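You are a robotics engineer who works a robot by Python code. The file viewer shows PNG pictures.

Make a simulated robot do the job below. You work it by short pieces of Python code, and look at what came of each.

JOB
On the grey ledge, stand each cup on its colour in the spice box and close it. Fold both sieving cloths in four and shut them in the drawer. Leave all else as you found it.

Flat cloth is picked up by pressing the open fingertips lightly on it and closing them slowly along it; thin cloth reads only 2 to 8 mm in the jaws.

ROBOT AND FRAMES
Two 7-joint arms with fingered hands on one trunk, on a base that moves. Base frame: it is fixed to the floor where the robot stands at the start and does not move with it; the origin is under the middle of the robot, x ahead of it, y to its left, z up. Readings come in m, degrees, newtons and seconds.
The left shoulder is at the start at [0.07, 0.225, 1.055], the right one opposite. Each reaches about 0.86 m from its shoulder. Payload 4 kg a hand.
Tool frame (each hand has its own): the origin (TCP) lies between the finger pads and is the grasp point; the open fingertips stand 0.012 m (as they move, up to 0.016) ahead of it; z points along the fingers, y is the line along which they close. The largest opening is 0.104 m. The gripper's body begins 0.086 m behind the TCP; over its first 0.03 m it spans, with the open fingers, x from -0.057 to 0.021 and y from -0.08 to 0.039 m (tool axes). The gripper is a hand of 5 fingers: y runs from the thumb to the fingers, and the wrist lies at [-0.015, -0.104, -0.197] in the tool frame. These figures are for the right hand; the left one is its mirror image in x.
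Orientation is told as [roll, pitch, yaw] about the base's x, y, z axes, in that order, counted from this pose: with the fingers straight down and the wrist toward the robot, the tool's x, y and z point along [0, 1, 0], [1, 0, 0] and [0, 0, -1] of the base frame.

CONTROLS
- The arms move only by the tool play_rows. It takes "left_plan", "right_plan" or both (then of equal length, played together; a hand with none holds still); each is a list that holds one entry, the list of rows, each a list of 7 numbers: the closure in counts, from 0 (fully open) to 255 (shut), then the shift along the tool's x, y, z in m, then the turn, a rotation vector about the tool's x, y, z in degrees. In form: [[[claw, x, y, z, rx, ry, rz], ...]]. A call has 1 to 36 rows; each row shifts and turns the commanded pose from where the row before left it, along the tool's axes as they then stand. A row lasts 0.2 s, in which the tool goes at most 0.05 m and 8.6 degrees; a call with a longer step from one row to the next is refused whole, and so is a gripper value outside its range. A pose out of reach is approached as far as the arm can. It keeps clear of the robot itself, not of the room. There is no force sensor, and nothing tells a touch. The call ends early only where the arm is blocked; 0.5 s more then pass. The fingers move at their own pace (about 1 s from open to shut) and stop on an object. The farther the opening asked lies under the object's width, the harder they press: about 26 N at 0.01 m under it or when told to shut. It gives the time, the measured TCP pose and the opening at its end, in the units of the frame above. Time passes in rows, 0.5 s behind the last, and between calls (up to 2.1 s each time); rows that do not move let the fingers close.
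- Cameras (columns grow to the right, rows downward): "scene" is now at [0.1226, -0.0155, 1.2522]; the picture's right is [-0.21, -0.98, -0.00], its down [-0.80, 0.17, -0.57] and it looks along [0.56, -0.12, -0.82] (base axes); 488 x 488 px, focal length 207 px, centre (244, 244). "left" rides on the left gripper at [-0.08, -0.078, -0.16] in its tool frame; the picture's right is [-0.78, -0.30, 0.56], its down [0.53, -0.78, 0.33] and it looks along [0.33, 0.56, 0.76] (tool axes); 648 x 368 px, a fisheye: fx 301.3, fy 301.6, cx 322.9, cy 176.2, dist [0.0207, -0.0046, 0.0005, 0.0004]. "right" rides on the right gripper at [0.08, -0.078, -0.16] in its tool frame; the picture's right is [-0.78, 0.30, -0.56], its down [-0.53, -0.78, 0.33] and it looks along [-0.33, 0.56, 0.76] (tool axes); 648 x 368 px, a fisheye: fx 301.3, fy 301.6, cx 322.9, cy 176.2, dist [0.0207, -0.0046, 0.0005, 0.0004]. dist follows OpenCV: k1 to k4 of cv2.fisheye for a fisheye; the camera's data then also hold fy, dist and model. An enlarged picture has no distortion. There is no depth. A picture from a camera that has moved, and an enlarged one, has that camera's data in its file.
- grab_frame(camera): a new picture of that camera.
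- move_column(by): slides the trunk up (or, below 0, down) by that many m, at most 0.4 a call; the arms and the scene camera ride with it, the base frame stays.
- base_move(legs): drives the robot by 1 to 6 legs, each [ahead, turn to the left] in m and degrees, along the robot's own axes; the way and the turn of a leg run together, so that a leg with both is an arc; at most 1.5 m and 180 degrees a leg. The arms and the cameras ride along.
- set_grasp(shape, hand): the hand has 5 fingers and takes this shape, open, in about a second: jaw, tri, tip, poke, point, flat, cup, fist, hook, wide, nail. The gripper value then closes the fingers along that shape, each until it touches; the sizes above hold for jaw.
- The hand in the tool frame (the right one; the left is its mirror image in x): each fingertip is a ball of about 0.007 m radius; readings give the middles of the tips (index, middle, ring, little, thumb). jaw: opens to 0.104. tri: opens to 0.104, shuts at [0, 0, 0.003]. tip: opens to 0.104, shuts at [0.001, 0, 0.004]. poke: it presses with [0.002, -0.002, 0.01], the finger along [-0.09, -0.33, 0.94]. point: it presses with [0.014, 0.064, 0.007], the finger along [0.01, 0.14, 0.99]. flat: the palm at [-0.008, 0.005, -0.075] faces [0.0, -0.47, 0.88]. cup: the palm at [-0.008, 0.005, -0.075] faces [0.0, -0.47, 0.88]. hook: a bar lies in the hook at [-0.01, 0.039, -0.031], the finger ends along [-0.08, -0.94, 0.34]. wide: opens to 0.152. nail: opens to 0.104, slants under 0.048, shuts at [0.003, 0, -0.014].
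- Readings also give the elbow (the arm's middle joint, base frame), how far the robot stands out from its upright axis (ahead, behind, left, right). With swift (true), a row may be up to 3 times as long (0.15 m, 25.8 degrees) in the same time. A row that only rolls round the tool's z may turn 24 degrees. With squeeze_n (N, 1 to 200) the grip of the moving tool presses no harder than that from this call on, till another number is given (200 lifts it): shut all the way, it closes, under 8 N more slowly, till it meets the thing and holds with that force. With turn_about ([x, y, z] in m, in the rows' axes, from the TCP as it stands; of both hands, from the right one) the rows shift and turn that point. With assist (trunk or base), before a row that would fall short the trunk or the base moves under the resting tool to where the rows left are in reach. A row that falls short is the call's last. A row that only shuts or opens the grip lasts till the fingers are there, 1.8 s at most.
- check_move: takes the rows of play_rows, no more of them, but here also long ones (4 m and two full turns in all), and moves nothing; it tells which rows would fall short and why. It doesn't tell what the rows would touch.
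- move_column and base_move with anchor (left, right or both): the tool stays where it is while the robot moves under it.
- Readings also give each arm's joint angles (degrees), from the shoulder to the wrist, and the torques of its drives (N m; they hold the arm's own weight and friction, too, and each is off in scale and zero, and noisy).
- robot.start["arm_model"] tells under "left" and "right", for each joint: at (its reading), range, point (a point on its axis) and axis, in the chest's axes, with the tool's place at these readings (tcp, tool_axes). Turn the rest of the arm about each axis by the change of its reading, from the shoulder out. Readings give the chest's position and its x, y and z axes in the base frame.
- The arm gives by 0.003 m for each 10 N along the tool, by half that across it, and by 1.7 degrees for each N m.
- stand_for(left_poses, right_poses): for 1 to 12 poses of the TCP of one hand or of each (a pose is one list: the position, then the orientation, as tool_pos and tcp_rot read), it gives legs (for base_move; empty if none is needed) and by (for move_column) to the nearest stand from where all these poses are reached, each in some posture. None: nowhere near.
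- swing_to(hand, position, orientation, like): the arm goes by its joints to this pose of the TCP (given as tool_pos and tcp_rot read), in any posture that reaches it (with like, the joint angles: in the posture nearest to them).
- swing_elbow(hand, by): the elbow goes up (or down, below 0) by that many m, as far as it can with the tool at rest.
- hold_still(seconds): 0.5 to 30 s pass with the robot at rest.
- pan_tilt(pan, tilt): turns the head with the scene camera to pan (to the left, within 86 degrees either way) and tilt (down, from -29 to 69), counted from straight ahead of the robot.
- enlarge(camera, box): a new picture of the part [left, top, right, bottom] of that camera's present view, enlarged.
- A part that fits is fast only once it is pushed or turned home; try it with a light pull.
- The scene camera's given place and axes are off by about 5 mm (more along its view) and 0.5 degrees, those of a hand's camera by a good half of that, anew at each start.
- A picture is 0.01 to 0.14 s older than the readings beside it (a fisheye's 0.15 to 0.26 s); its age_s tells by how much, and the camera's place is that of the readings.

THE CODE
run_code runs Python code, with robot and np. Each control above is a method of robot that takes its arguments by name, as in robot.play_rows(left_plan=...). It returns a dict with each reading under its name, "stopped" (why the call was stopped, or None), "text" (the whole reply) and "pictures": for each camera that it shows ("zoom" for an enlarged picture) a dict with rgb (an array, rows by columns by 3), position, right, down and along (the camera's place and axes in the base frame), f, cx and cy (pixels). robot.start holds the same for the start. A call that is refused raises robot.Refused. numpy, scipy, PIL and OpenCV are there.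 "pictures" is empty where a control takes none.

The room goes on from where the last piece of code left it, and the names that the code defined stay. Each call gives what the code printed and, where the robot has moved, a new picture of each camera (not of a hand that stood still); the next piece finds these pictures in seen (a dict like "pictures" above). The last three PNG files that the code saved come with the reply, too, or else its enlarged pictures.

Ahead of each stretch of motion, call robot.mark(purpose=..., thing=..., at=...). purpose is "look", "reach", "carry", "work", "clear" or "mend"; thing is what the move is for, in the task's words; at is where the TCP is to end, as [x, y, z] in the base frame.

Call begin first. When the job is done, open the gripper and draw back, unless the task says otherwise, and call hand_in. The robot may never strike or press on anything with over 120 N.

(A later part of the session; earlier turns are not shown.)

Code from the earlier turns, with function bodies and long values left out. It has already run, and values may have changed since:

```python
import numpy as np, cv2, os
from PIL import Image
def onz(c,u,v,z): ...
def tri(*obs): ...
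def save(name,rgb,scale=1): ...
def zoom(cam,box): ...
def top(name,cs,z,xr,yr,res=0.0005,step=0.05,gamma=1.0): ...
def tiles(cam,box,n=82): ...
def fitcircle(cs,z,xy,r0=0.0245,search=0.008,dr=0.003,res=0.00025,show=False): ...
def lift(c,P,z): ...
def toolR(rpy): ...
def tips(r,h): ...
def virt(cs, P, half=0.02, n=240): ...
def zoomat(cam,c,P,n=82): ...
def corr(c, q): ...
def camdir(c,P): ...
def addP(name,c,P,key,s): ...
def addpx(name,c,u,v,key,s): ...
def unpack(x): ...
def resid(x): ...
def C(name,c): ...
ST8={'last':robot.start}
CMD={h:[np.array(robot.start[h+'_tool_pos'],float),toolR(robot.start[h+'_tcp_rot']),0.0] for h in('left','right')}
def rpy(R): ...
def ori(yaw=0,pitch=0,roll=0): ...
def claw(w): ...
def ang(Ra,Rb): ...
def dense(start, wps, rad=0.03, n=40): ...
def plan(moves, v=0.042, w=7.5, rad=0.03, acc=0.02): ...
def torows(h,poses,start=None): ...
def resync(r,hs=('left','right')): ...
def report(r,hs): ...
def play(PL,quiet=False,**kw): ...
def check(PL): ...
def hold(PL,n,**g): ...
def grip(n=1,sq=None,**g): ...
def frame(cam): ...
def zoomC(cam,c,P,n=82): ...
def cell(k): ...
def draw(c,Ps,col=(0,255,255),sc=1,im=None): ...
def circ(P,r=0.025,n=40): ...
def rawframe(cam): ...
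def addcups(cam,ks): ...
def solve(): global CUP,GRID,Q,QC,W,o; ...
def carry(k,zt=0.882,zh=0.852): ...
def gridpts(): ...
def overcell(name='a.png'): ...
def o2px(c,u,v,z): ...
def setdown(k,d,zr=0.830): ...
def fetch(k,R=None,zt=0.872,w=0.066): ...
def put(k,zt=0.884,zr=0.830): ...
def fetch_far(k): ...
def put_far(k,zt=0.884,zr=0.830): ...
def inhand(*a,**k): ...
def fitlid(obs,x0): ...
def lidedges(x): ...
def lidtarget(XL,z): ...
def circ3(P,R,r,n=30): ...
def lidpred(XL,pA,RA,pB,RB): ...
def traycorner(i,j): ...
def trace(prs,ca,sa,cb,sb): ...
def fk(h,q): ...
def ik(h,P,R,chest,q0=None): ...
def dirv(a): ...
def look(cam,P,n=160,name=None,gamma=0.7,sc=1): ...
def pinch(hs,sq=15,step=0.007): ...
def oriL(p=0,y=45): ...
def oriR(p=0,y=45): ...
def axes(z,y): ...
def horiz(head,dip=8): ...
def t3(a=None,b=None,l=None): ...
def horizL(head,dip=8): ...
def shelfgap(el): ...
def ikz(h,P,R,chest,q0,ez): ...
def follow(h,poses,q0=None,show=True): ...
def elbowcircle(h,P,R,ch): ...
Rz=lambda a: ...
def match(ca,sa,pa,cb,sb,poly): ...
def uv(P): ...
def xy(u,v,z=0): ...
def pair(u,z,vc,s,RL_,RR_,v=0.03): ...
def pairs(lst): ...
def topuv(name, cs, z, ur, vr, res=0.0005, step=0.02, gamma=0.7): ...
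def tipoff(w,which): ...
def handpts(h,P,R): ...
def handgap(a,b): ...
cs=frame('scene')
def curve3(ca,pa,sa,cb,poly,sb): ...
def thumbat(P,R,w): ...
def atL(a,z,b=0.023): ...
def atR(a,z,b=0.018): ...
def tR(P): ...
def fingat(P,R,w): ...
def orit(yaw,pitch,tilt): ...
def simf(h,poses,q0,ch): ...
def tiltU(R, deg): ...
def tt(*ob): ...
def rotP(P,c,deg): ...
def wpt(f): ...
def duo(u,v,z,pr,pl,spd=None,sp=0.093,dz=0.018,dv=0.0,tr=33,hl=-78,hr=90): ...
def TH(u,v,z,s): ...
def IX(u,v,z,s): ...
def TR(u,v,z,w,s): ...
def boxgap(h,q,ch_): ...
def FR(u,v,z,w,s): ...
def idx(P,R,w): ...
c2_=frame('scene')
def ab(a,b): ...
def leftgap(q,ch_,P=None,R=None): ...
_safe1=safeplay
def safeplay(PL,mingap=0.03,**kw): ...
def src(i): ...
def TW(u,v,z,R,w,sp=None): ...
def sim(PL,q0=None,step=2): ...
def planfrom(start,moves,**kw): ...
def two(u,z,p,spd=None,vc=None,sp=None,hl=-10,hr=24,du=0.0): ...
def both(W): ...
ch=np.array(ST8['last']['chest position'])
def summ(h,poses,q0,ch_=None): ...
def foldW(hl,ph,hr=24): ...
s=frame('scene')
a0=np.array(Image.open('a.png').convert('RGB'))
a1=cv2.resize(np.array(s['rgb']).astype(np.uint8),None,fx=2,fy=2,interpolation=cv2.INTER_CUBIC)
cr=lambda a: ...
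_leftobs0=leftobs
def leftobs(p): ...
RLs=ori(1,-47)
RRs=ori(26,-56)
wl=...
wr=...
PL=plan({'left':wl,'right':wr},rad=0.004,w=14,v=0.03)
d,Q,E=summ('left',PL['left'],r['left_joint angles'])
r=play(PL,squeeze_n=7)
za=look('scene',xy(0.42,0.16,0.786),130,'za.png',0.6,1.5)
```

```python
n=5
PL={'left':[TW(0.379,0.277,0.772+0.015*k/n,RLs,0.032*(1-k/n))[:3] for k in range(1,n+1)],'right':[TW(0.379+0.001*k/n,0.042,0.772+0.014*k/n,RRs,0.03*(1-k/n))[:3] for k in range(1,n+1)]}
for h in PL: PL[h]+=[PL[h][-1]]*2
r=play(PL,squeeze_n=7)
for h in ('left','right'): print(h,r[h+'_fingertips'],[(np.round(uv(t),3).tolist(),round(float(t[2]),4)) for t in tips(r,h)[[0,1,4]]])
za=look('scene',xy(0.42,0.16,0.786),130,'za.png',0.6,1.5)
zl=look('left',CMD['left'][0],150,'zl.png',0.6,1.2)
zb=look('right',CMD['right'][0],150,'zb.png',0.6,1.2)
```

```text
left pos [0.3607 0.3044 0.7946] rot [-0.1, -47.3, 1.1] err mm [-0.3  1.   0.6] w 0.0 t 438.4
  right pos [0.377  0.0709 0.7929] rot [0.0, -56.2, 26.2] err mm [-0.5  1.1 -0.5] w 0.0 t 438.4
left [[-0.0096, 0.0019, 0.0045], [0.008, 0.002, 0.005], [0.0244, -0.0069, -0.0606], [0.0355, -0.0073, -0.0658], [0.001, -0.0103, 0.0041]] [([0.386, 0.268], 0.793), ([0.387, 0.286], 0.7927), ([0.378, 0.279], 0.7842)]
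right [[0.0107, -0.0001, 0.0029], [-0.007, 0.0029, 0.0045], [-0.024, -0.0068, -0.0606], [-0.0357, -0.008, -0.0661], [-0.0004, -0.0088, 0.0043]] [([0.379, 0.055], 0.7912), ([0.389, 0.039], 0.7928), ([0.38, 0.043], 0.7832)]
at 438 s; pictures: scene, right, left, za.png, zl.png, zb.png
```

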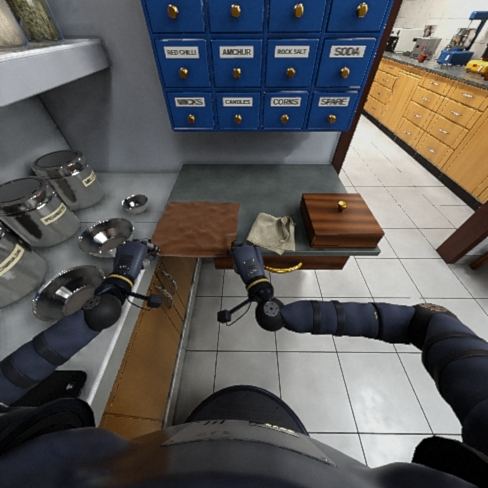

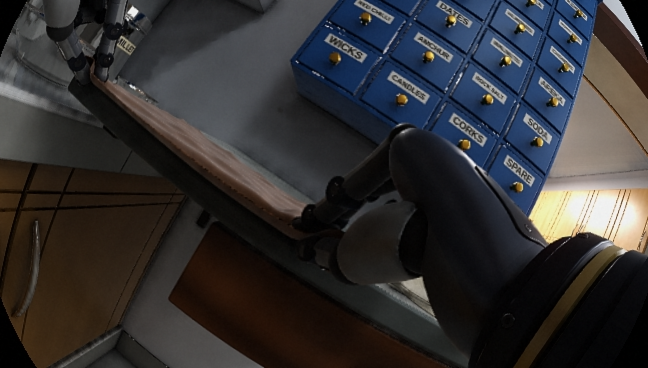

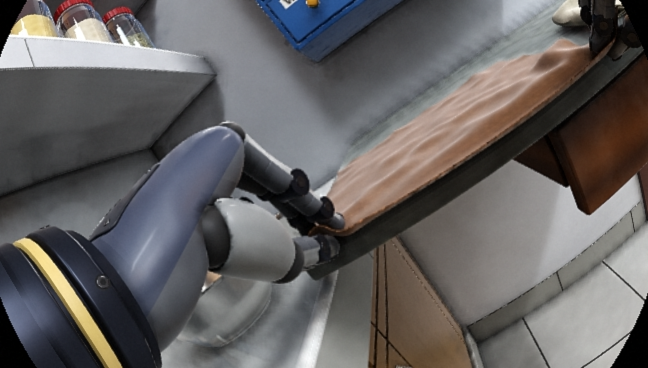

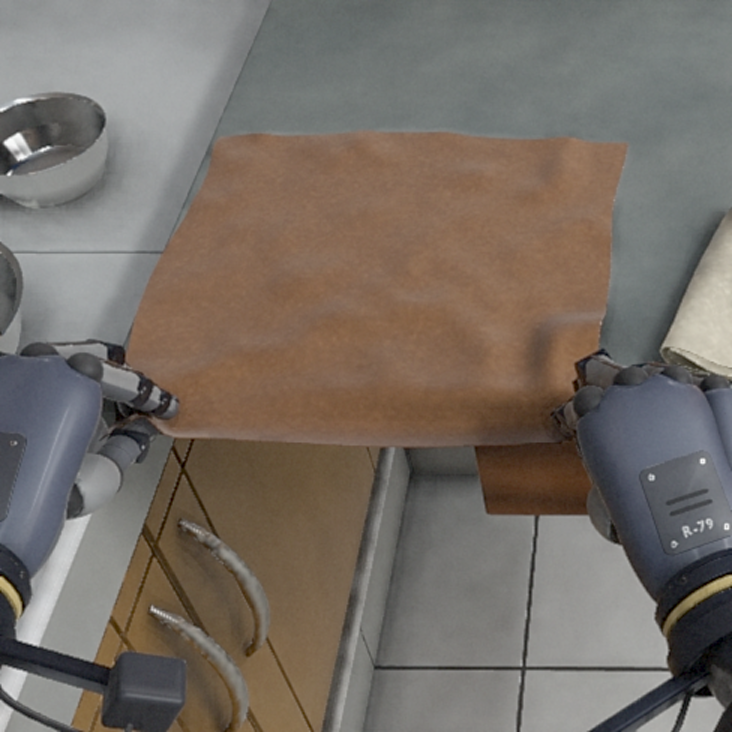

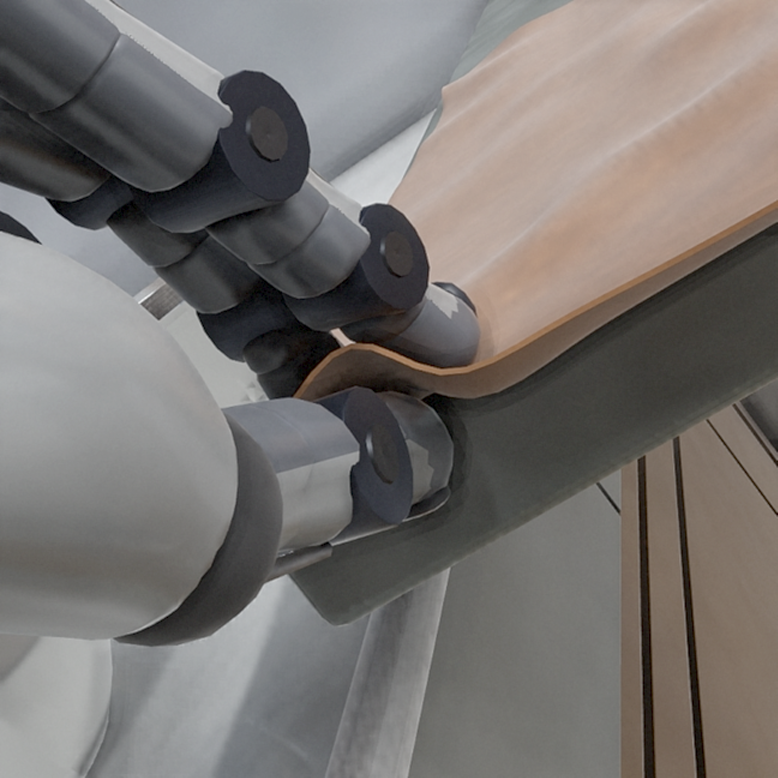

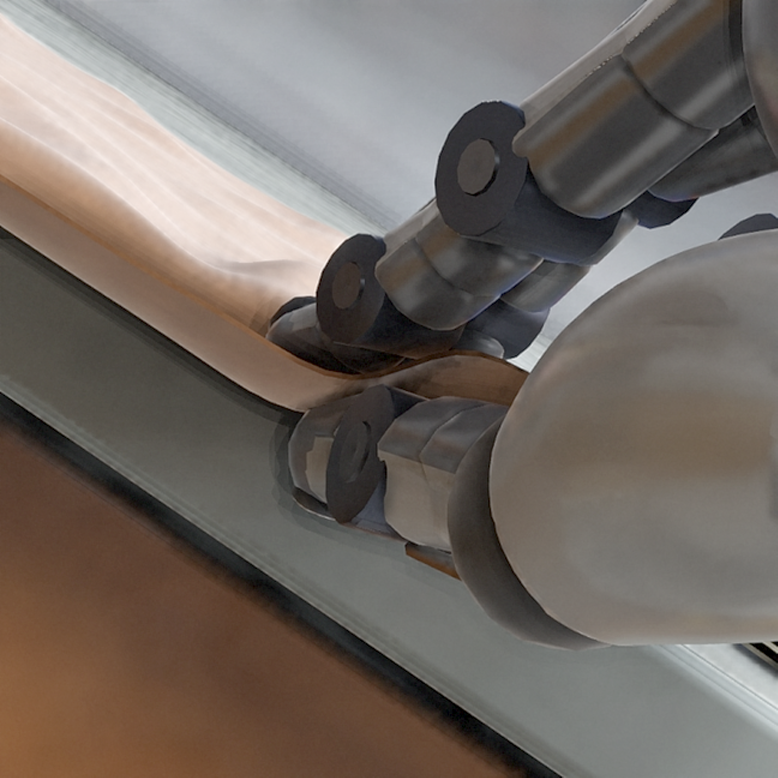

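```python
r=ST8['last'];print(r['left_joint angles'],r['left_elbow'],uv(CMD['left'][0]),uv(CMD['right'][0]))
VC=0.161;SP=0.228
for hl in (-2,2,6):
    for ph in (-10,-18):
        P2=plan(both(foldW(hl,ph)),rad=0.03,v=0.03)
        d,Q,E=summ('left',P2['left'],r['left_joint angles']);print('  ',hl,ph,{k:(np.round(v,3).tolist()) for k,v in d.items()},'j4max',Q[:,3].max().round(),'j1min',Q[:,0].min().round())
        print('      ',np.round(E[::2,2],2).tolist())
```

```text
[-17.7, 53.7, -10.4, 129.8, -34.5, -38.3, 80.5] [-0.112, 0.489, 0.858] [0.3817 0.2769] [0.3815 0.0426]
   -2 -10 {'lim': 5, 'j6': [-101, -32], 'ez': [0.83, 1.0], 'err': 0, 'qend': [-10, 49, -5, 126, -7, -32, 54], 'shelf': 0.081, 'gap': 0.0} j4max 139.0 j1min -16.0
       [0.88, 0.98, 0.99, 0.98, 0.99, 0.98, 0.95, 0.93, 0.91, 0.9, 0.89, 0.88, 0.86, 0.83]
   -2 -18 {'lim': 4, 'j6': [-92, -32], 'ez': [0.83, 1.01], 'err': 0, 'qend': [-10, 48, -5, 126, -7, -32, 53], 'shelf': 0.075, 'gap': -0.001} j4max 140.0 j1min -16.0
       [0.88, 0.97, 1.0, 0.98, 0.99, 0.98, 0.95, 0.93, 0.91, 0.9, 0.89, 0.88, 0.86, 0.83]
   2 -10 {'lim': 4, 'j6': [-105, -36], 'ez': [0.86, 0.99], 'err': 0, 'qend': [-8, 54, -11, 126, -16, -36, 67], 'shelf': 0.087, 'gap': 0.015} j4max 140.0 j1min -16.0
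       [0.88, 0.96, 0.97, 0.97, 0.99, 0.97, 0.95, 0.93, 0.91, 0.9, 0.89, 0.88, 0.88, 0.86]
   2 -18 {'lim': 4, 'j6': [-97, -36], 'ez': [0.86, 0.99], 'err': 0, 'qend': [-8, 55, -11, 126, -17, -36, 68], 'shelf': 0.092, 'gap': 0.014} j4max 140.0 j1min -16.0
       [0.88, 0.96, 0.98, 0.97, 0.99, 0.97, 0.95, 0.92, 0.91, 0.9, 0.89, 0.88, 0.88, 0.86]
   6 -10 {'lim': 3, 'j6': [-109, -41], 'ez': [0.88, 0.99], 'err': 0, 'qend': [-4, 60, -18, 127, -23, -41, 78], 'shelf': 0.086, 'gap': 0.018} j4max 141.0 j1min -15.0
       [0.88, 0.94, 0.95, 0.97, 0.99, 0.97, 0.95, 0.93, 0.91, 0.91, 0.89, 0.89, 0.89, 0.88]
   6 -18 {'lim': 3, 'j6': [-103, -40], 'ez': [0.86, 0.98], 'err': 0, 'qend': [-6, 56, -14, 127, -20, -40, 71], 'shelf': 0.099, 'gap': 0.018} j4max 141.0 j1min -15.0
       [0.88, 0.94, 0.96, 0.96, 0.98, 0.96, 0.94, 0.92, 0.9, 0.9, 0.89, 0.88, 0.88, 0.86]
at 438 s; pictures: none, as the robot has not moved
```

```python
W=foldW(2,-16)
robot.mark(purpose='work',thing='brown sieving cloth',at=list(map(float,W[6][1][0])))
PL=plan(both([two(0.386,0.86,-40,0.025,hl=1,sp=0.231),two(0.372,0.98,-19,0.03,hl=2,sp=0.229),two(0.352,1.056,-16,0.02,hl=2,sp=0.228)]),rad=0.04,v=0.03,acc=0.008)
r=safeplay(PL,mingap=0.05)
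for h in ('left','right'): print(h,r[h+'_joint angles'],r[h+'_elbow'],r[h+'_fingertips'])
za=look('scene',xy(0.37,0.16,0.93),200,'za.png',0.6,2)
```

```text
left arm gap to counter things 0.014
Traceback (most recent call last):
  File "code207", line 4, in <module>
    r=safeplay(PL,mingap=0.05)
  File "code183", line 17, in safeplay
    ch_=np.array(ST8['last']['chest position']);o=follow('left',PL['left'],show=False);g=min(leftgap(q_,ch_) for q_,e in o);print('left arm gap to counter things %.3f'%g);assert g>0.015
                                                                                                                                                                                  ^^^^^^^
AssertionError
at 438 s; pictures: none, as the robot has not moved
```

```python
d,Q,E=summ('left',PL['left'],r['left_joint angles']);g=[round(leftgap(q,ch),3) for q in Q];print(g)
assert min(g[2:])>0.02 and min(g)>=0.013
r=_safe1(PL,0.05)
for h in ('left','right'): print(h,r[h+'_joint angles'],r[h+'_elbow'],r[h+'_fingertips'])
za=look('scene',xy(0.37,0.16,0.93),200,'za.png',0.6,2)
```

```text
[np.float64(0.039), np.float64(0.059), np.float64(0.056), np.float64(0.038), np.float64(0.025), np.float64(0.018), np.float64(0.014), np.float64(0.016), np.float64(0.019), np.float64(0.023), np.float64(0.03), np.float64(0.036), np.float64(0.04)]
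Traceback (most recent call last):
  File "code208", line 2, in <module>
    assert min(g[2:])>0.02 and min(g)>=0.013
           ^^^^^^^^^^^^^^^^^^^^^^^^^^^^^^^^^
AssertionError
at 438 s; pictures: none, as the robot has not moved
```

```python
print(np.round(E,3))
robot.mark(purpose='look',thing='side counter under the left elbow',at=list(map(float,CMD['left'][0])))
r=robot.pan_tilt(pan=72,tilt=48);print(r['stopped'])
sL=frame('scene');save('a.png',255*(sL['rgb']/255.)**0.65,2);print(sL['position'])
```

```text
[[-0.102  0.5    0.872]
 [-0.088  0.514  0.892]
 [-0.072  0.527  0.918]
 [-0.056  0.538  0.945]
 [-0.039  0.544  0.969]
 [-0.021  0.543  0.974]
 [ 0.007  0.536  0.97 ]
 [ 0.034  0.529  0.971]
 [ 0.047  0.525  0.975]
 [ 0.059  0.522  0.981]
 [ 0.072  0.517  0.989]
 [ 0.082  0.514  0.995]
 [ 0.087  0.512  0.999]]
None
[-0.0637  0.0713  1.265 ]
at 440 s; pictures: scene, a.png
```

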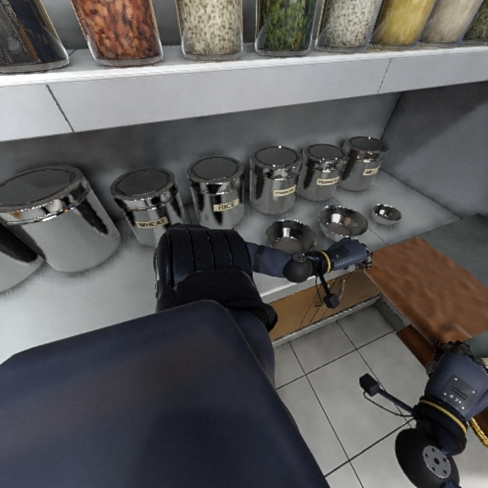

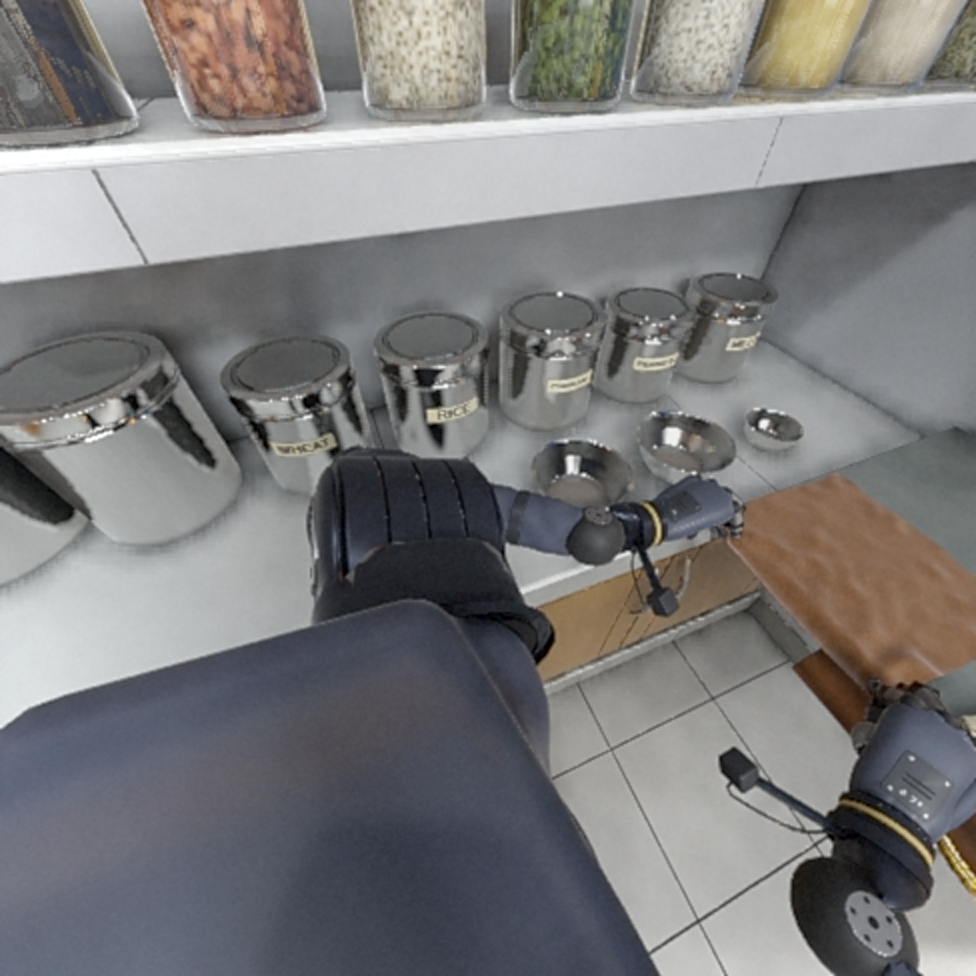

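```python
zz=C('scene',robot.enlarge(camera='scene',box=[0,130,400,330])['pictures']['zoom']);print(zz['rgb'].shape);save('za.png',255*(zz['rgb']/255.)**0.7,2)
a1=s
def t2(p,q):
    X,e=tri((sL,p[0]/2,p[1]/2),(s,q[0]/2,q[1]/2));print(np.round(X,3),e);return X
for nm,p in dict(milk=(712,381),pea=(632,401),chana=(545,429),rice=(445,460),wheat=(305,494),big=(150,545)).items(): print(nm,[np.round(onz(sL,p[0]/2,p[1]/2,z_),3).tolist() for z_ in (0.73,0.75)])
for nm,p in dict(milk=(731,285),pea=(652,302),chana=(555,312),rice=(432,335),wheat=(288,363),big=(75,372)).items(): print(nm,[np.round(onz(sL,p[0]/2,p[1]/2,z_),3).tolist() for z_ in (0.90,0.92,0.94)])
save('b.png',255*(s['rgb']/255.)**0.65,2)
```

```text
(488, 488, 3)
milk [[0.663, 0.697, 0.73], [0.636, 0.674, 0.75]]
pea [[0.45, 0.684, 0.73], [0.431, 0.661, 0.75]]
chana [[0.235, 0.653, 0.73], [0.224, 0.631, 0.75]]
rice [[0.023, 0.625, 0.73], [0.02, 0.604, 0.75]]
wheat [[-0.226, 0.614, 0.73], [-0.22, 0.594, 0.75]]
big [[-0.458, 0.576, 0.73], [-0.443, 0.557, 0.75]]
milk [[0.704, 0.793, 0.9], [0.662, 0.754, 0.92], [0.619, 0.714, 0.94]]
pea [[0.497, 0.771, 0.9], [0.466, 0.732, 0.92], [0.435, 0.694, 0.94]]
chana [[0.293, 0.788, 0.9], [0.274, 0.749, 0.92], [0.254, 0.709, 0.94]]
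rice [[0.047, 0.77, 0.9], [0.041, 0.732, 0.92], [0.035, 0.693, 0.94]]
wheat [[-0.198, 0.748, 0.9], [-0.191, 0.711, 0.92], [-0.183, 0.674, 0.94]]
big [[-0.523, 0.821, 0.9], [-0.498, 0.78, 0.92], [-0.473, 0.739, 0.94]]
at 440 s; pictures: za.png, b.png
```

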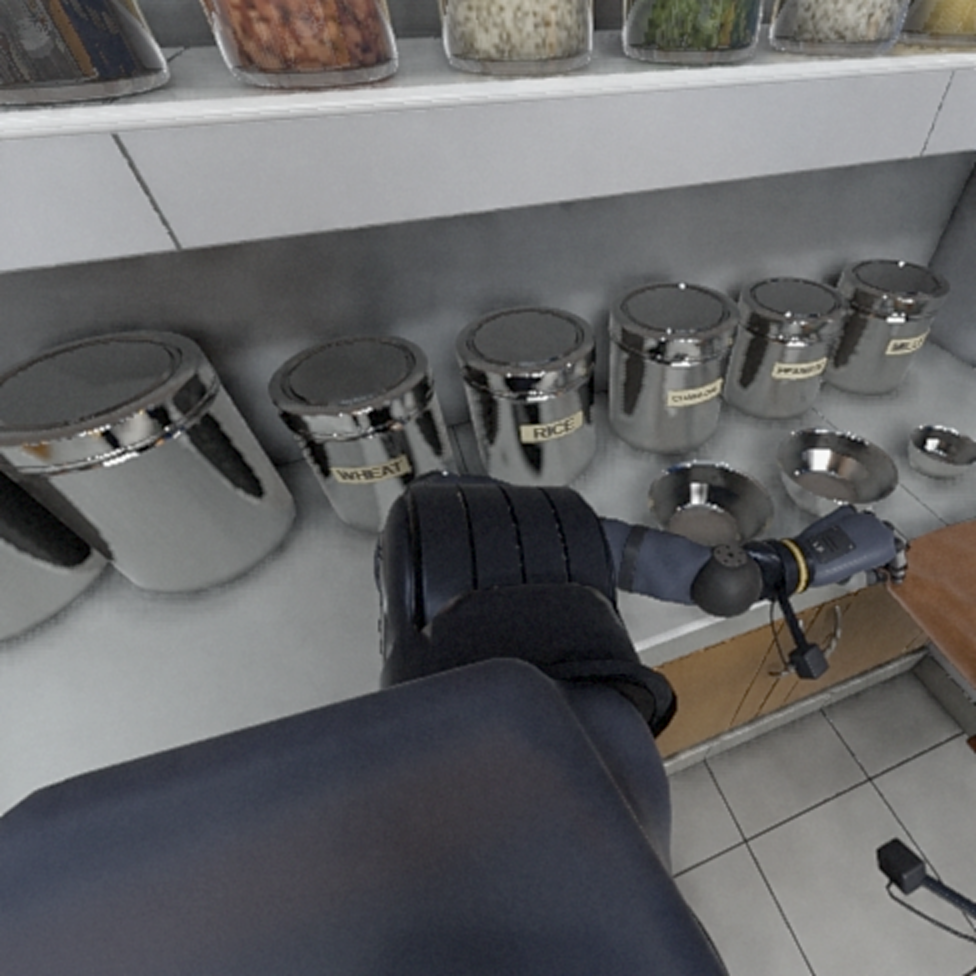

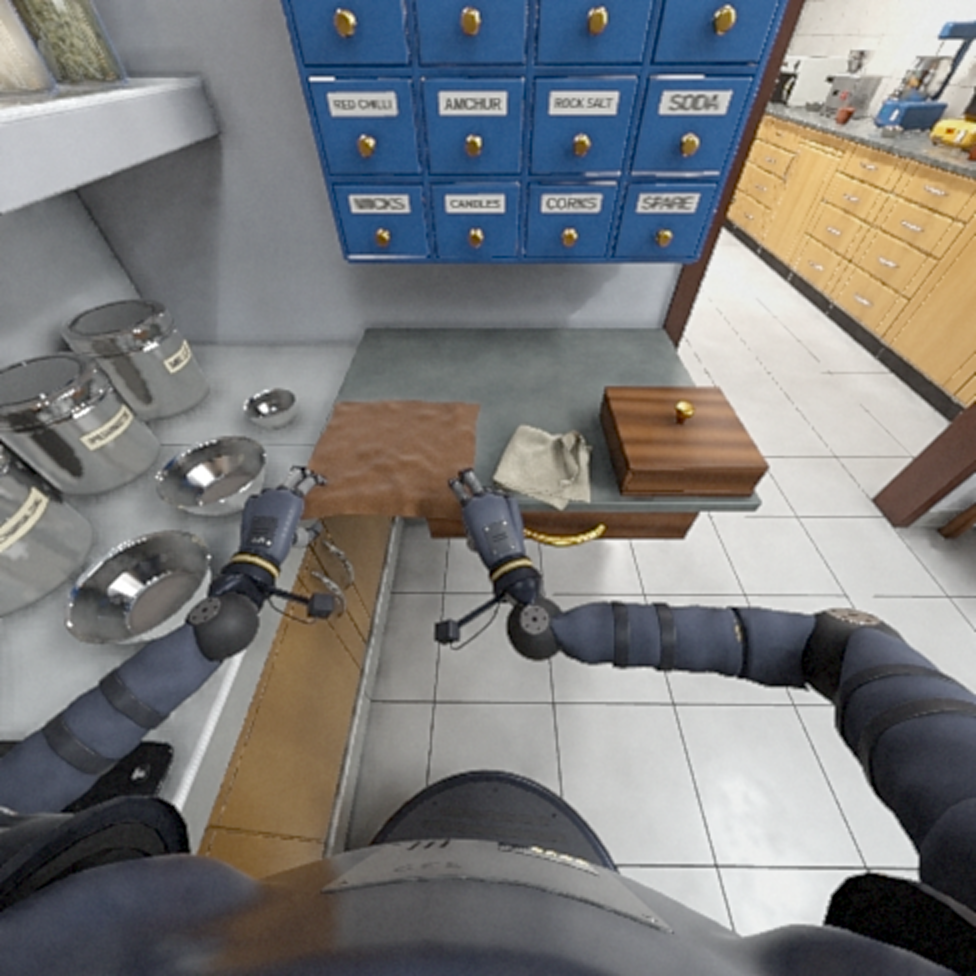

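```python
def leftobs(p):
    x,y,z=p;g=[]
    for cx,cy,rr_,zt in ((0.409,0.481,0.085,0.795),(0.212,0.482,0.095,0.795),(0.62,0.45,0.06,0.77),(0.665,0.748,0.1,0.925),(0.467,0.735,0.10,0.925),(0.275,0.745,0.115,0.93),(0.041,0.73,0.11,0.93),(-0.19,0.71,0.11,0.93),(-0.48,0.73,0.17,0.96)):
        g.append(np.hypot(max(0,np.hypot(x-cx,y-cy)-rr_),max(0,z-zt)))
    g.append(np.hypot(max(0,0.31+0.072*(x-0.1)-y),max(0,z-0.735)))
    g.append(np.linalg.norm(np.maximum(np.maximum(np.array([-0.25,0.34,0])-p,p-np.array([0.055,0.62,0.775])),0)))
    return min(g)
r=robot.pan_tilt(pan=10,tilt=42);ST8['last']=r
robot.mark(purpose='work',thing='brown sieving cloth',at=list(map(float,W[6][1][0])))
r=safeplay(PL,mingap=0.05)
for h in ('left','right'): print(h,r[h+'_joint angles'],r[h+'_elbow'],r[h+'_fingertips'])
za=look('scene',xy(0.37,0.16,0.93),200,'za.png',0.6,2)
```

```text
left arm gap to counter things 0.038
right arm gap to box/ledge 0.165
elbow gap predicted 0.081, worst posture -0.033, end elbow [0.09 0.51 1.  ] [  64.   61.  -20.  130.   63. -104.   46.]
  left pos [0.3316 0.2999 1.0557] rot [0.1, -16.1, 1.8] err mm [ 0.2  0.4 -0.3] w 0.0 t 445.7
  right pos [0.3478 0.073  1.0545] rot [0.0, -15.9, 24.3] err mm [ 0.1  1.  -1.5] w 0.0 t 445.7
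  left elbow [0.079, 0.517, 1.006] gap 0.074
left [65.6, 63.1, -22.3, 130.1, 63.6, -101.7, 46.6] [0.079, 0.517, 1.006] [[-0.0094, 0.0012, 0.0044], [0.008, 0.002, 0.005], [0.0252, -0.0039, -0.0658], [0.037, -0.005, -0.0713], [0.0013, -0.0089, 0.0043]]
right [93.0, 12.9, -62.2, 111.7, 52.3, -96.4, 63.3] [0.256, -0.28, 1.08] [[0.0107, -0.0001, 0.0029], [-0.0074, 0.0033, 0.0056], [-0.0252, -0.0056, -0.0656], [-0.0364, -0.0047, -0.0709], [0.0006, -0.0083, 0.0034]]
at 446 s; pictures: scene, right, left, za.png
```

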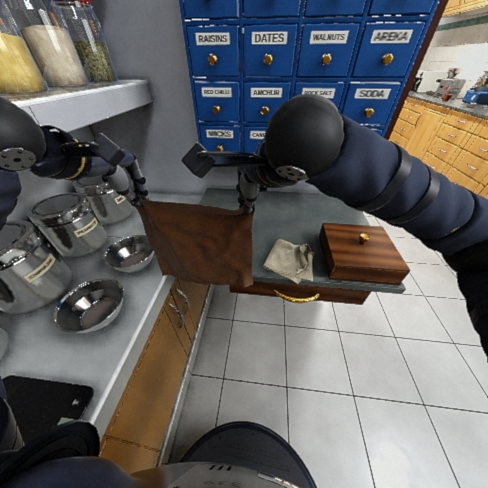

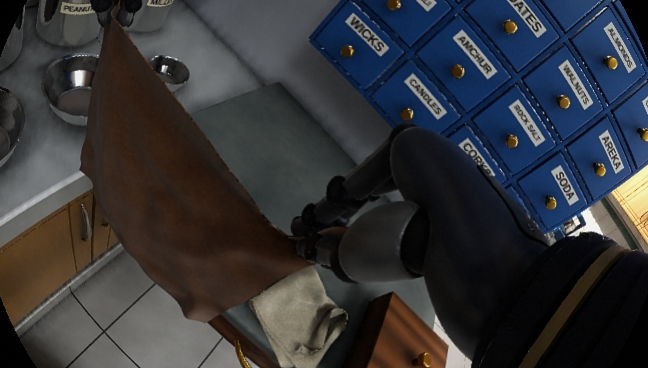

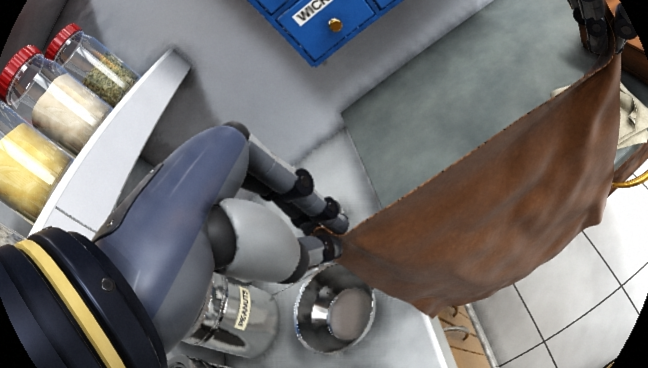

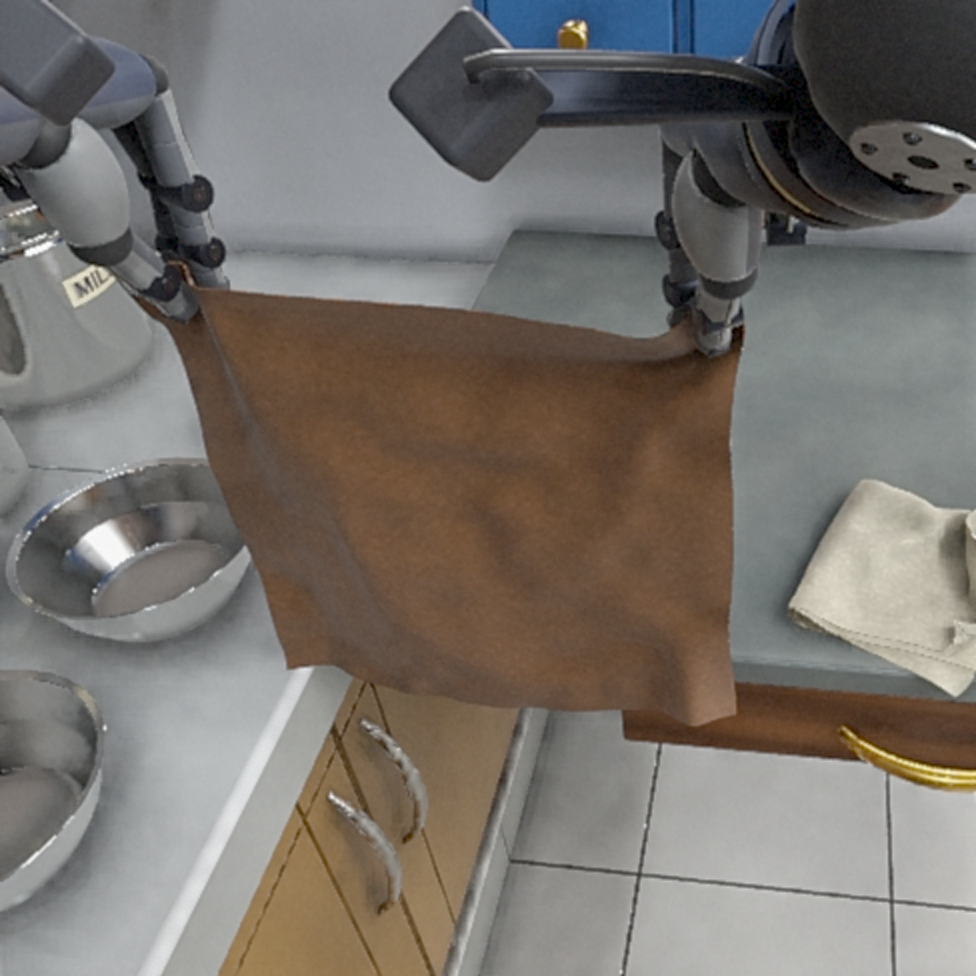

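```python
VC=0.158;SP=0.229
PL=plan(both([two(0.353,0.995,-16,0.025,hl=2),two(0.43,0.93,-18,0.022,hl=2),two(0.565,0.895,-22,0.022,hl=2)]),rad=0.03,acc=0.008)
r=safeplay(PL,mingap=0.04)
for h in ('left','right'): print(h,r[h+'_joint angles'],r[h+'_elbow'],r[h+'_fingertips'])
za=look('scene',xy(0.46,0.16,0.81),140,'za.png',0.6,2)
topuv('b.png',[za],0.787,(0.34,0.64),(-0.04,0.36),0.0004);
```

```text
left arm gap to counter things 0.047
right arm gap to box/ledge 0.139
elbow gap predicted 0.078, worst posture -0.028, end elbow [0.12 0.46 0.92] [ 51.  47. -36.  97.  33. -64.  35.]
  left pos [0.5446 0.3128 0.8943] rot [0.1, -21.6, 1.9] err mm [ 0.5  0.6 -0.7] w 0.0 t 451.4
  right pos [0.5611 0.0841 0.8934] rot [-0.3, -21.7, 24.3] err mm [ 0.7  0.3 -1.6] w 0.0 t 451.4
  left elbow [0.123, 0.457, 0.917] gap 0.171
left [51.0, 46.4, -35.2, 96.9, 33.0, -64.9, 33.9] [0.123, 0.457, 0.917] [[-0.0094, 0.0012, 0.0044], [0.008, 0.002, 0.005], [0.0252, -0.0039, -0.0658], [0.037, -0.005, -0.0713], [0.0013, -0.0089, 0.0043]]
right [77.9, 9.9, -74.1, 75.4, 34.4, -55.4, 48.0] [0.254, -0.262, 0.99] [[0.0107, -0.0001, 0.0029], [-0.0074, 0.0033, 0.0056], [-0.0252, -0.0056, -0.0656], [-0.0364, -0.0047, -0.0709], [0.0006, -0.0083, 0.0034]]
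at 452 s; pictures: scene, right, left, za.png, b.png
```

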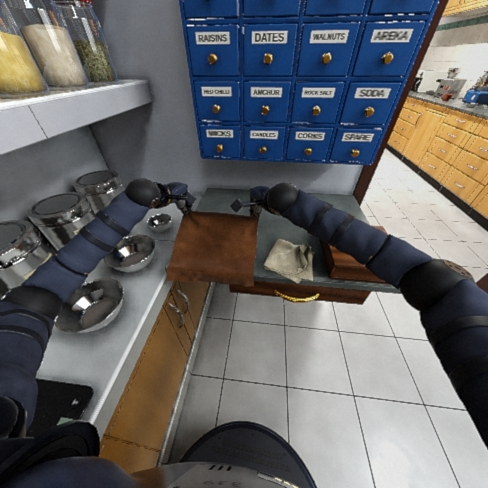

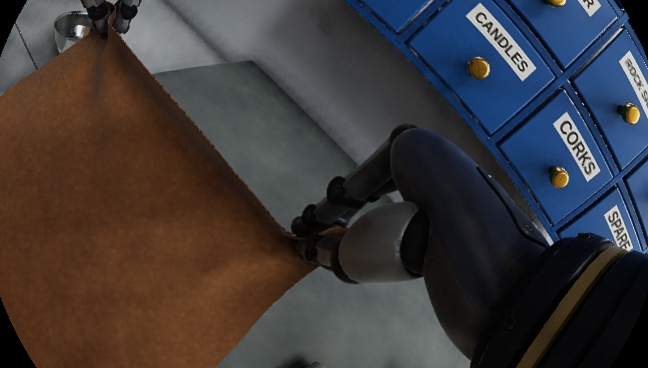

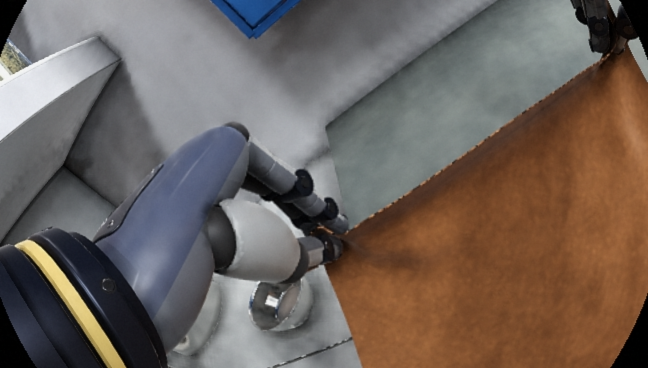

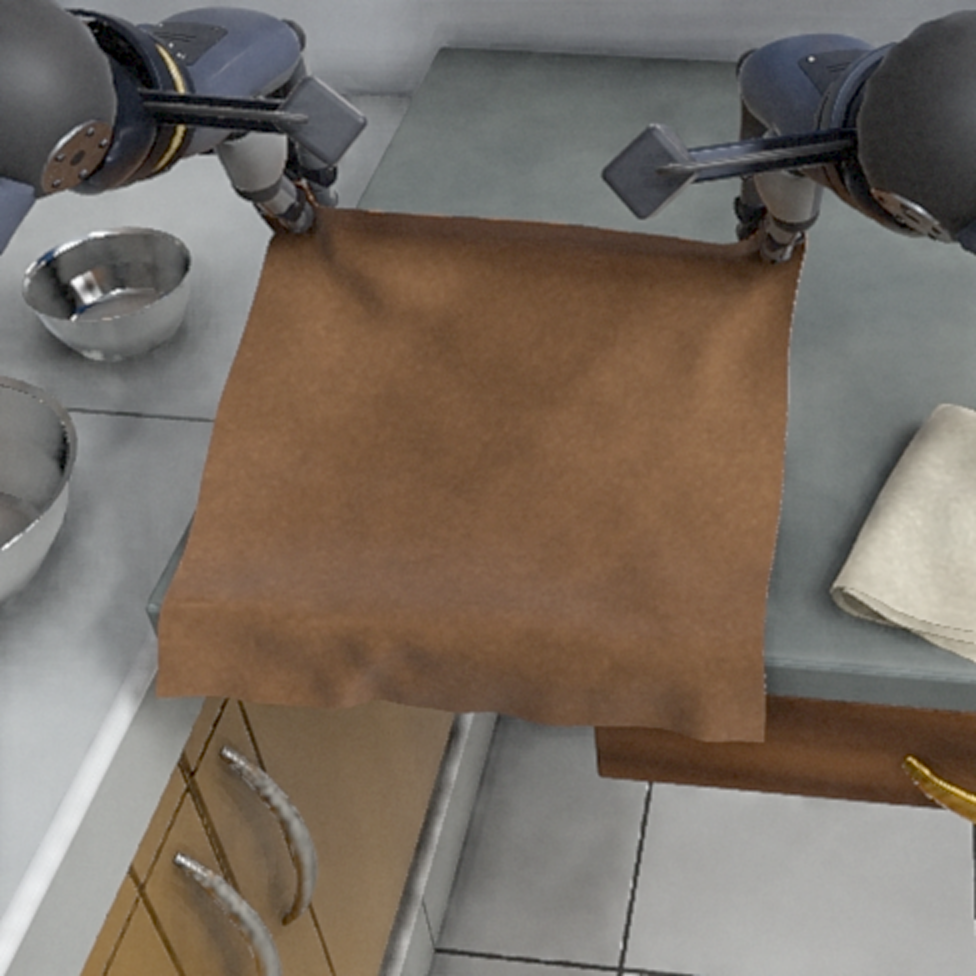

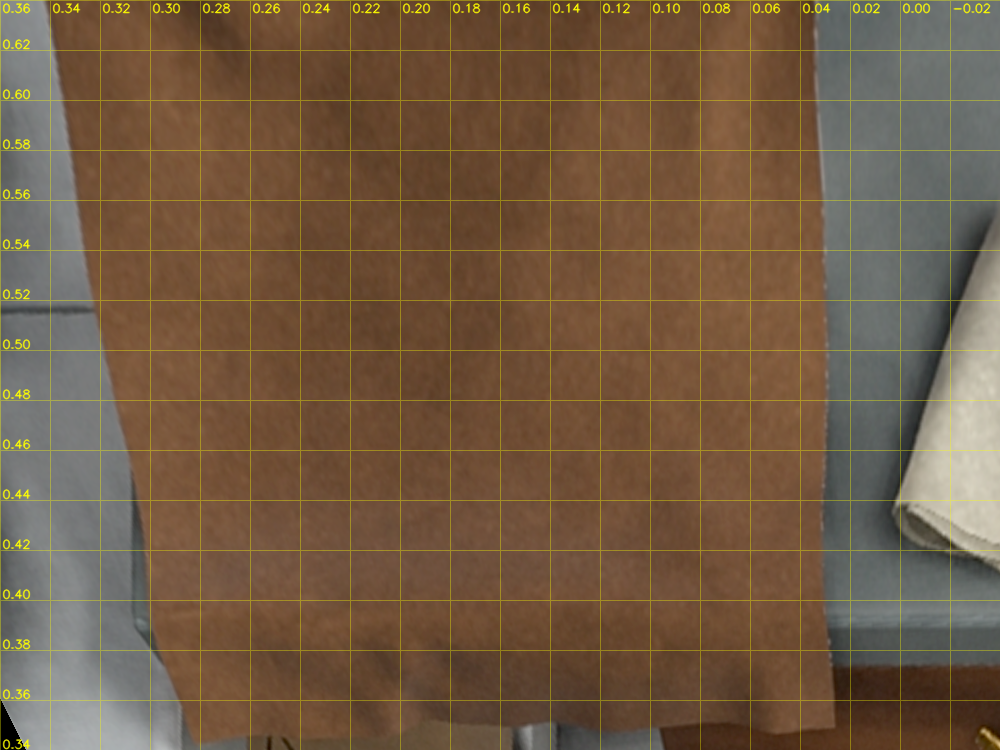

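```python
PL=plan(both([two(0.636,0.895,-27,0.016,hl=2)]),acc=0.008)
r=safeplay(PL,mingap=0.04)
for h in ('left','right'): print(h,r[h+'_joint angles'],r[h+'_elbow'])
za=look('scene',xy(0.48,0.16,0.81),140,'za.png',0.6,2)
topuv('b.png',[za],0.787,(0.34,0.64),(-0.04,0.36),0.0004);
```

```text
left arm gap to counter things 0.062
right arm gap to box/ledge 0.126
elbow gap predicted 0.173, worst posture 0.038, end elbow [0.16 0.42 0.92] [ 56.  39. -37.  81.  29. -54.  29.]
  left pos [0.6151 0.3177 0.8945] rot [-0.2, -27.0, 2.0] err mm [ 0.2  0.4 -0.5] w 0.0 t 453.7
  right pos [0.632  0.0891 0.8942] rot [-0.1, -27.0, 24.3] err mm [ 0.7  0.2 -0.8] w 0.0 t 453.7
  left elbow [0.157, 0.424, 0.917] gap 0.183
left [55.7, 38.9, -36.7, 80.9, 29.5, -53.6, 28.7] [0.157, 0.424, 0.917]
right [79.4, 3.1, -74.5, 55.0, 35.9, -40.4, 41.4] [0.257, -0.223, 0.997]
at 454 s; pictures: scene, right, left, za.png, b.png
```

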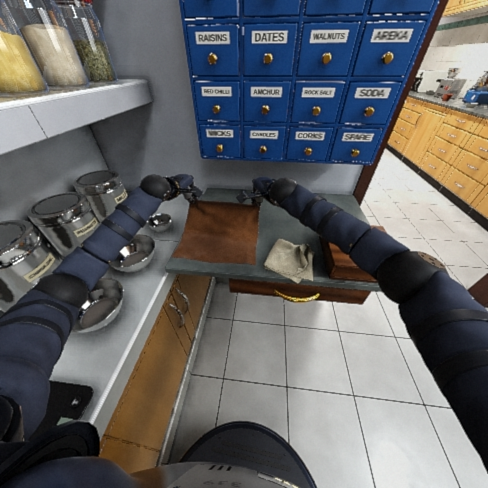

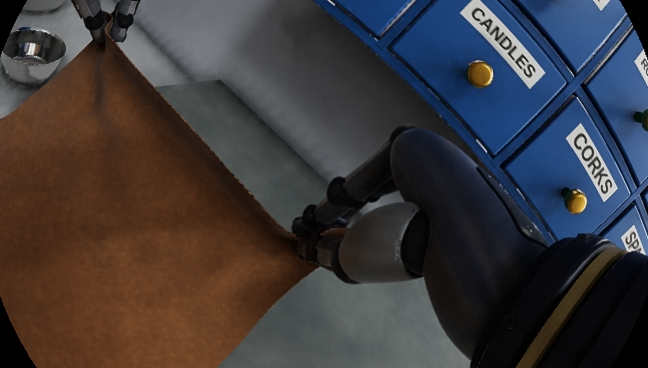

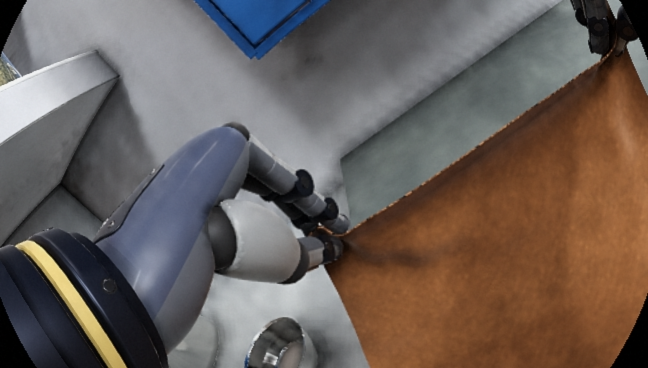

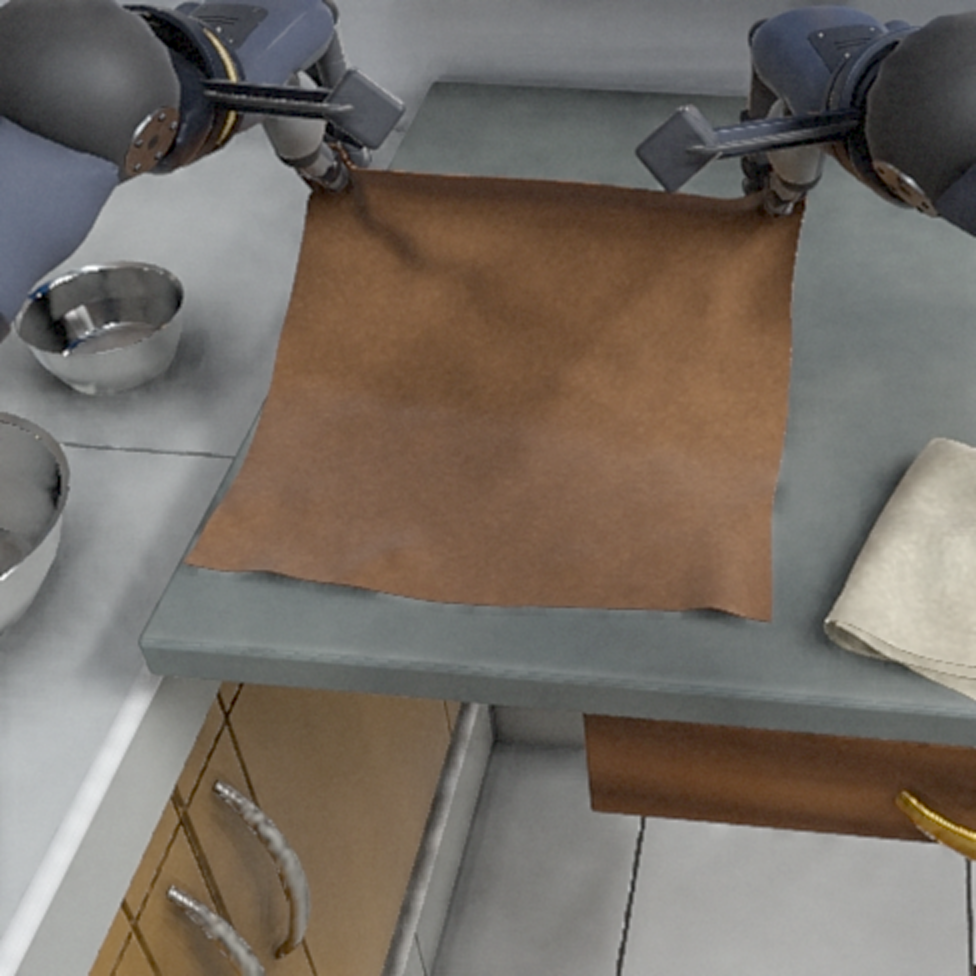

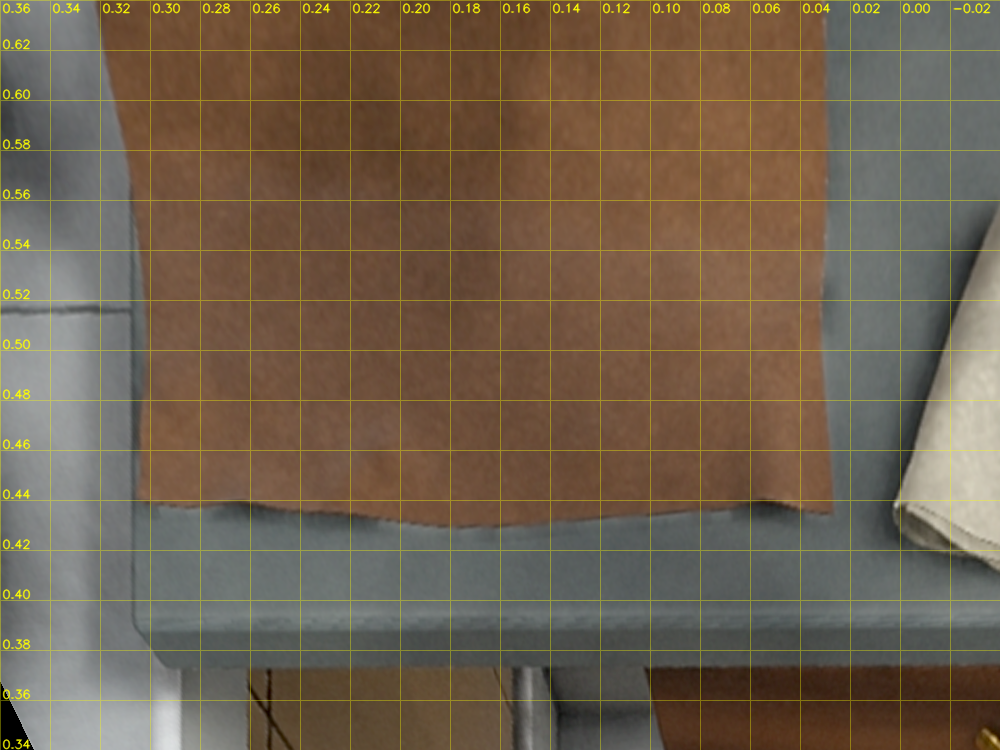

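```python
VC=0.165;SP=0.232
W=[two(0.585,0.902,-32,0.022,hl=3,vc=0.162,sp=0.23),two(0.52,0.886,-37,0.022,hl=4,hr=22),two(0.477,0.847,-42,0.018,hl=5,hr=20),two(0.459,0.814,-44,0.012,hl=5,hr=19,du=0.002)]
PL=plan(both(W),rad=0.03,acc=0.008)
d,Q,E=summ('left',PL['left'],r['left_joint angles']);print(d,np.round(E[-1],3))
r=safeplay(PL,mingap=0.04)
for h in ('left','right'): print(h,r[h+'_joint angles'],r[h+'_elbow'])
za=look('scene',xy(0.48,0.16,0.80),130,'za.png',0.6,2)
zl=look('left',xy(0.46,0.26,0.795),200,'zl.png',0.6,1.3)
zb=look('right',xy(0.46,0.07,0.795),200,'zb.png',0.6,1.3)
```

```text
{'lim': 23, 'j6': (-55, -44), 'ez': (np.float64(0.83), np.float64(0.91)), 'err': 0, 'qend': [4, 49, -17, 121, -15, -44, 63], 'shelf': np.float64(0.184), 'gap': np.float64(0.001)} [-0.034  0.471  0.834]
left arm gap to counter things 0.001
Traceback (most recent call last):
  File "code214", line 5, in <module>
    r=safeplay(PL,mingap=0.04)
  File "code183", line 17, in safeplay
    ch_=np.array(ST8['last']['chest position']);o=follow('left',PL['left'],show=False);g=min(leftgap(q_,ch_) for q_,e in o);print('left arm gap to counter things %.3f'%g);assert g>0.015
                                                                                                                                                                                  ^^^^^^^
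AssertionError
at 454 s; pictures: none, as the robot has not moved
```

```python
for pe,he,pm,hm in ((-38,5,-28,4),(-38,12,-28,6),(-40,12,-22,2),(-40,14,-18,-2),(-36,10,-20,0),(-40,12,-40,10)):
    W=[two(0.585,0.902,(pm-27)/2,0.022,hl=(hm+2)/2,vc=0.162,sp=0.23),two(0.52,0.886,pm,0.022,hl=hm,hr=22),two(0.477,0.847,(pm+2*pe)/3,0.018,hl=(hm+2*he)/3,hr=20),two(0.459,0.814,pe,0.012,hl=he,hr=19,du=0.002)]
    PL=plan(both(W),rad=0.03,acc=0.008)
    d,Q,E=summ('left',PL['left'],r['left_joint angles']);print(pe,he,pm,hm,d['gap'],d['qend'],np.round(E[-1],3))
```

```text
-38 5 -28 4 0.029 [11, 55, -23, 121, -5, -50, 63] [-0.014  0.49   0.862]
-38 12 -28 6 0.019 [14, 52, -27, 122, -11, -60, 66] [-0.     0.479  0.852]
-40 12 -22 2 0.015 [13, 51, -27, 122, -14, -59, 68] [-0.005  0.477  0.848]
-40 14 -18 -2 0.011 [14, 50, -28, 122, -16, -61, 68] [-0.001  0.472  0.844]
-36 10 -20 0 0.027 [15, 53, -27, 122, -6, -59, 64] [0.001 0.485 0.86 ]
-40 12 -40 10 0.005 [11, 49, -24, 122, -14, -58, 65] [-0.008  0.469  0.838]
at 454 s; pictures: none, as the robot has not moved
```

```python
pe,he,pm,hm=-38,3,-29,3
W=[two(0.585,0.902,(pm-27)/2,0.022,hl=(hm+2)/2,vc=0.162,sp=0.23),two(0.52,0.886,pm,0.022,hl=hm,hr=22),two(0.477,0.847,(pm+2*pe)/3,0.018,hl=(hm+2*he)/3,hr=20),two(0.459,0.814,pe,0.012,hl=he,hr=19,du=0.002)]
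PL=plan(both(W),rad=0.03,acc=0.008)
r=safeplay(PL,mingap=0.04)
for h in ('left','right'): print(h,r[h+'_joint angles'],r[h+'_elbow'])
za=look('scene',xy(0.48,0.16,0.80),130,'za.png',0.6,2)
zl=look('left',xy(0.46,0.26,0.795),200,'zl.png',0.6,1.3)
zb=look('right',xy(0.46,0.07,0.795),200,'zb.png',0.6,1.3)
```

```text
left arm gap to counter things 0.031
right arm gap to box/ledge 0.127
elbow gap predicted 0.181, worst posture 0.043, end elbow [-0.02  0.49  0.86] [ 10.  55. -22. 121.  -3. -47.  61.]
  left pos [0.4398 0.314  0.8144] rot [0.0, -37.8, 3.2] err mm [0.1 0.8 0.4] w 0.0 t 456.9
  right pos [0.4523 0.0816 0.8118] rot [0.1, -38.0, 19.1] err mm [-0.   0.1 -2.2] w 0.0 t 456.9
  left elbow [-0.016, 0.496, 0.872] gap 0.208
left [11.2, 56.5, -23.7, 120.7, -3.6, -47.4, 62.9] [-0.016, 0.496, 0.872]
right [57.1, 17.3, -80.4, 103.1, -11.4, -65.3, 76.4] [0.203, -0.303, 0.882]
at 457 s; pictures: scene, right, left, za.png, zl.png, zb.png
```

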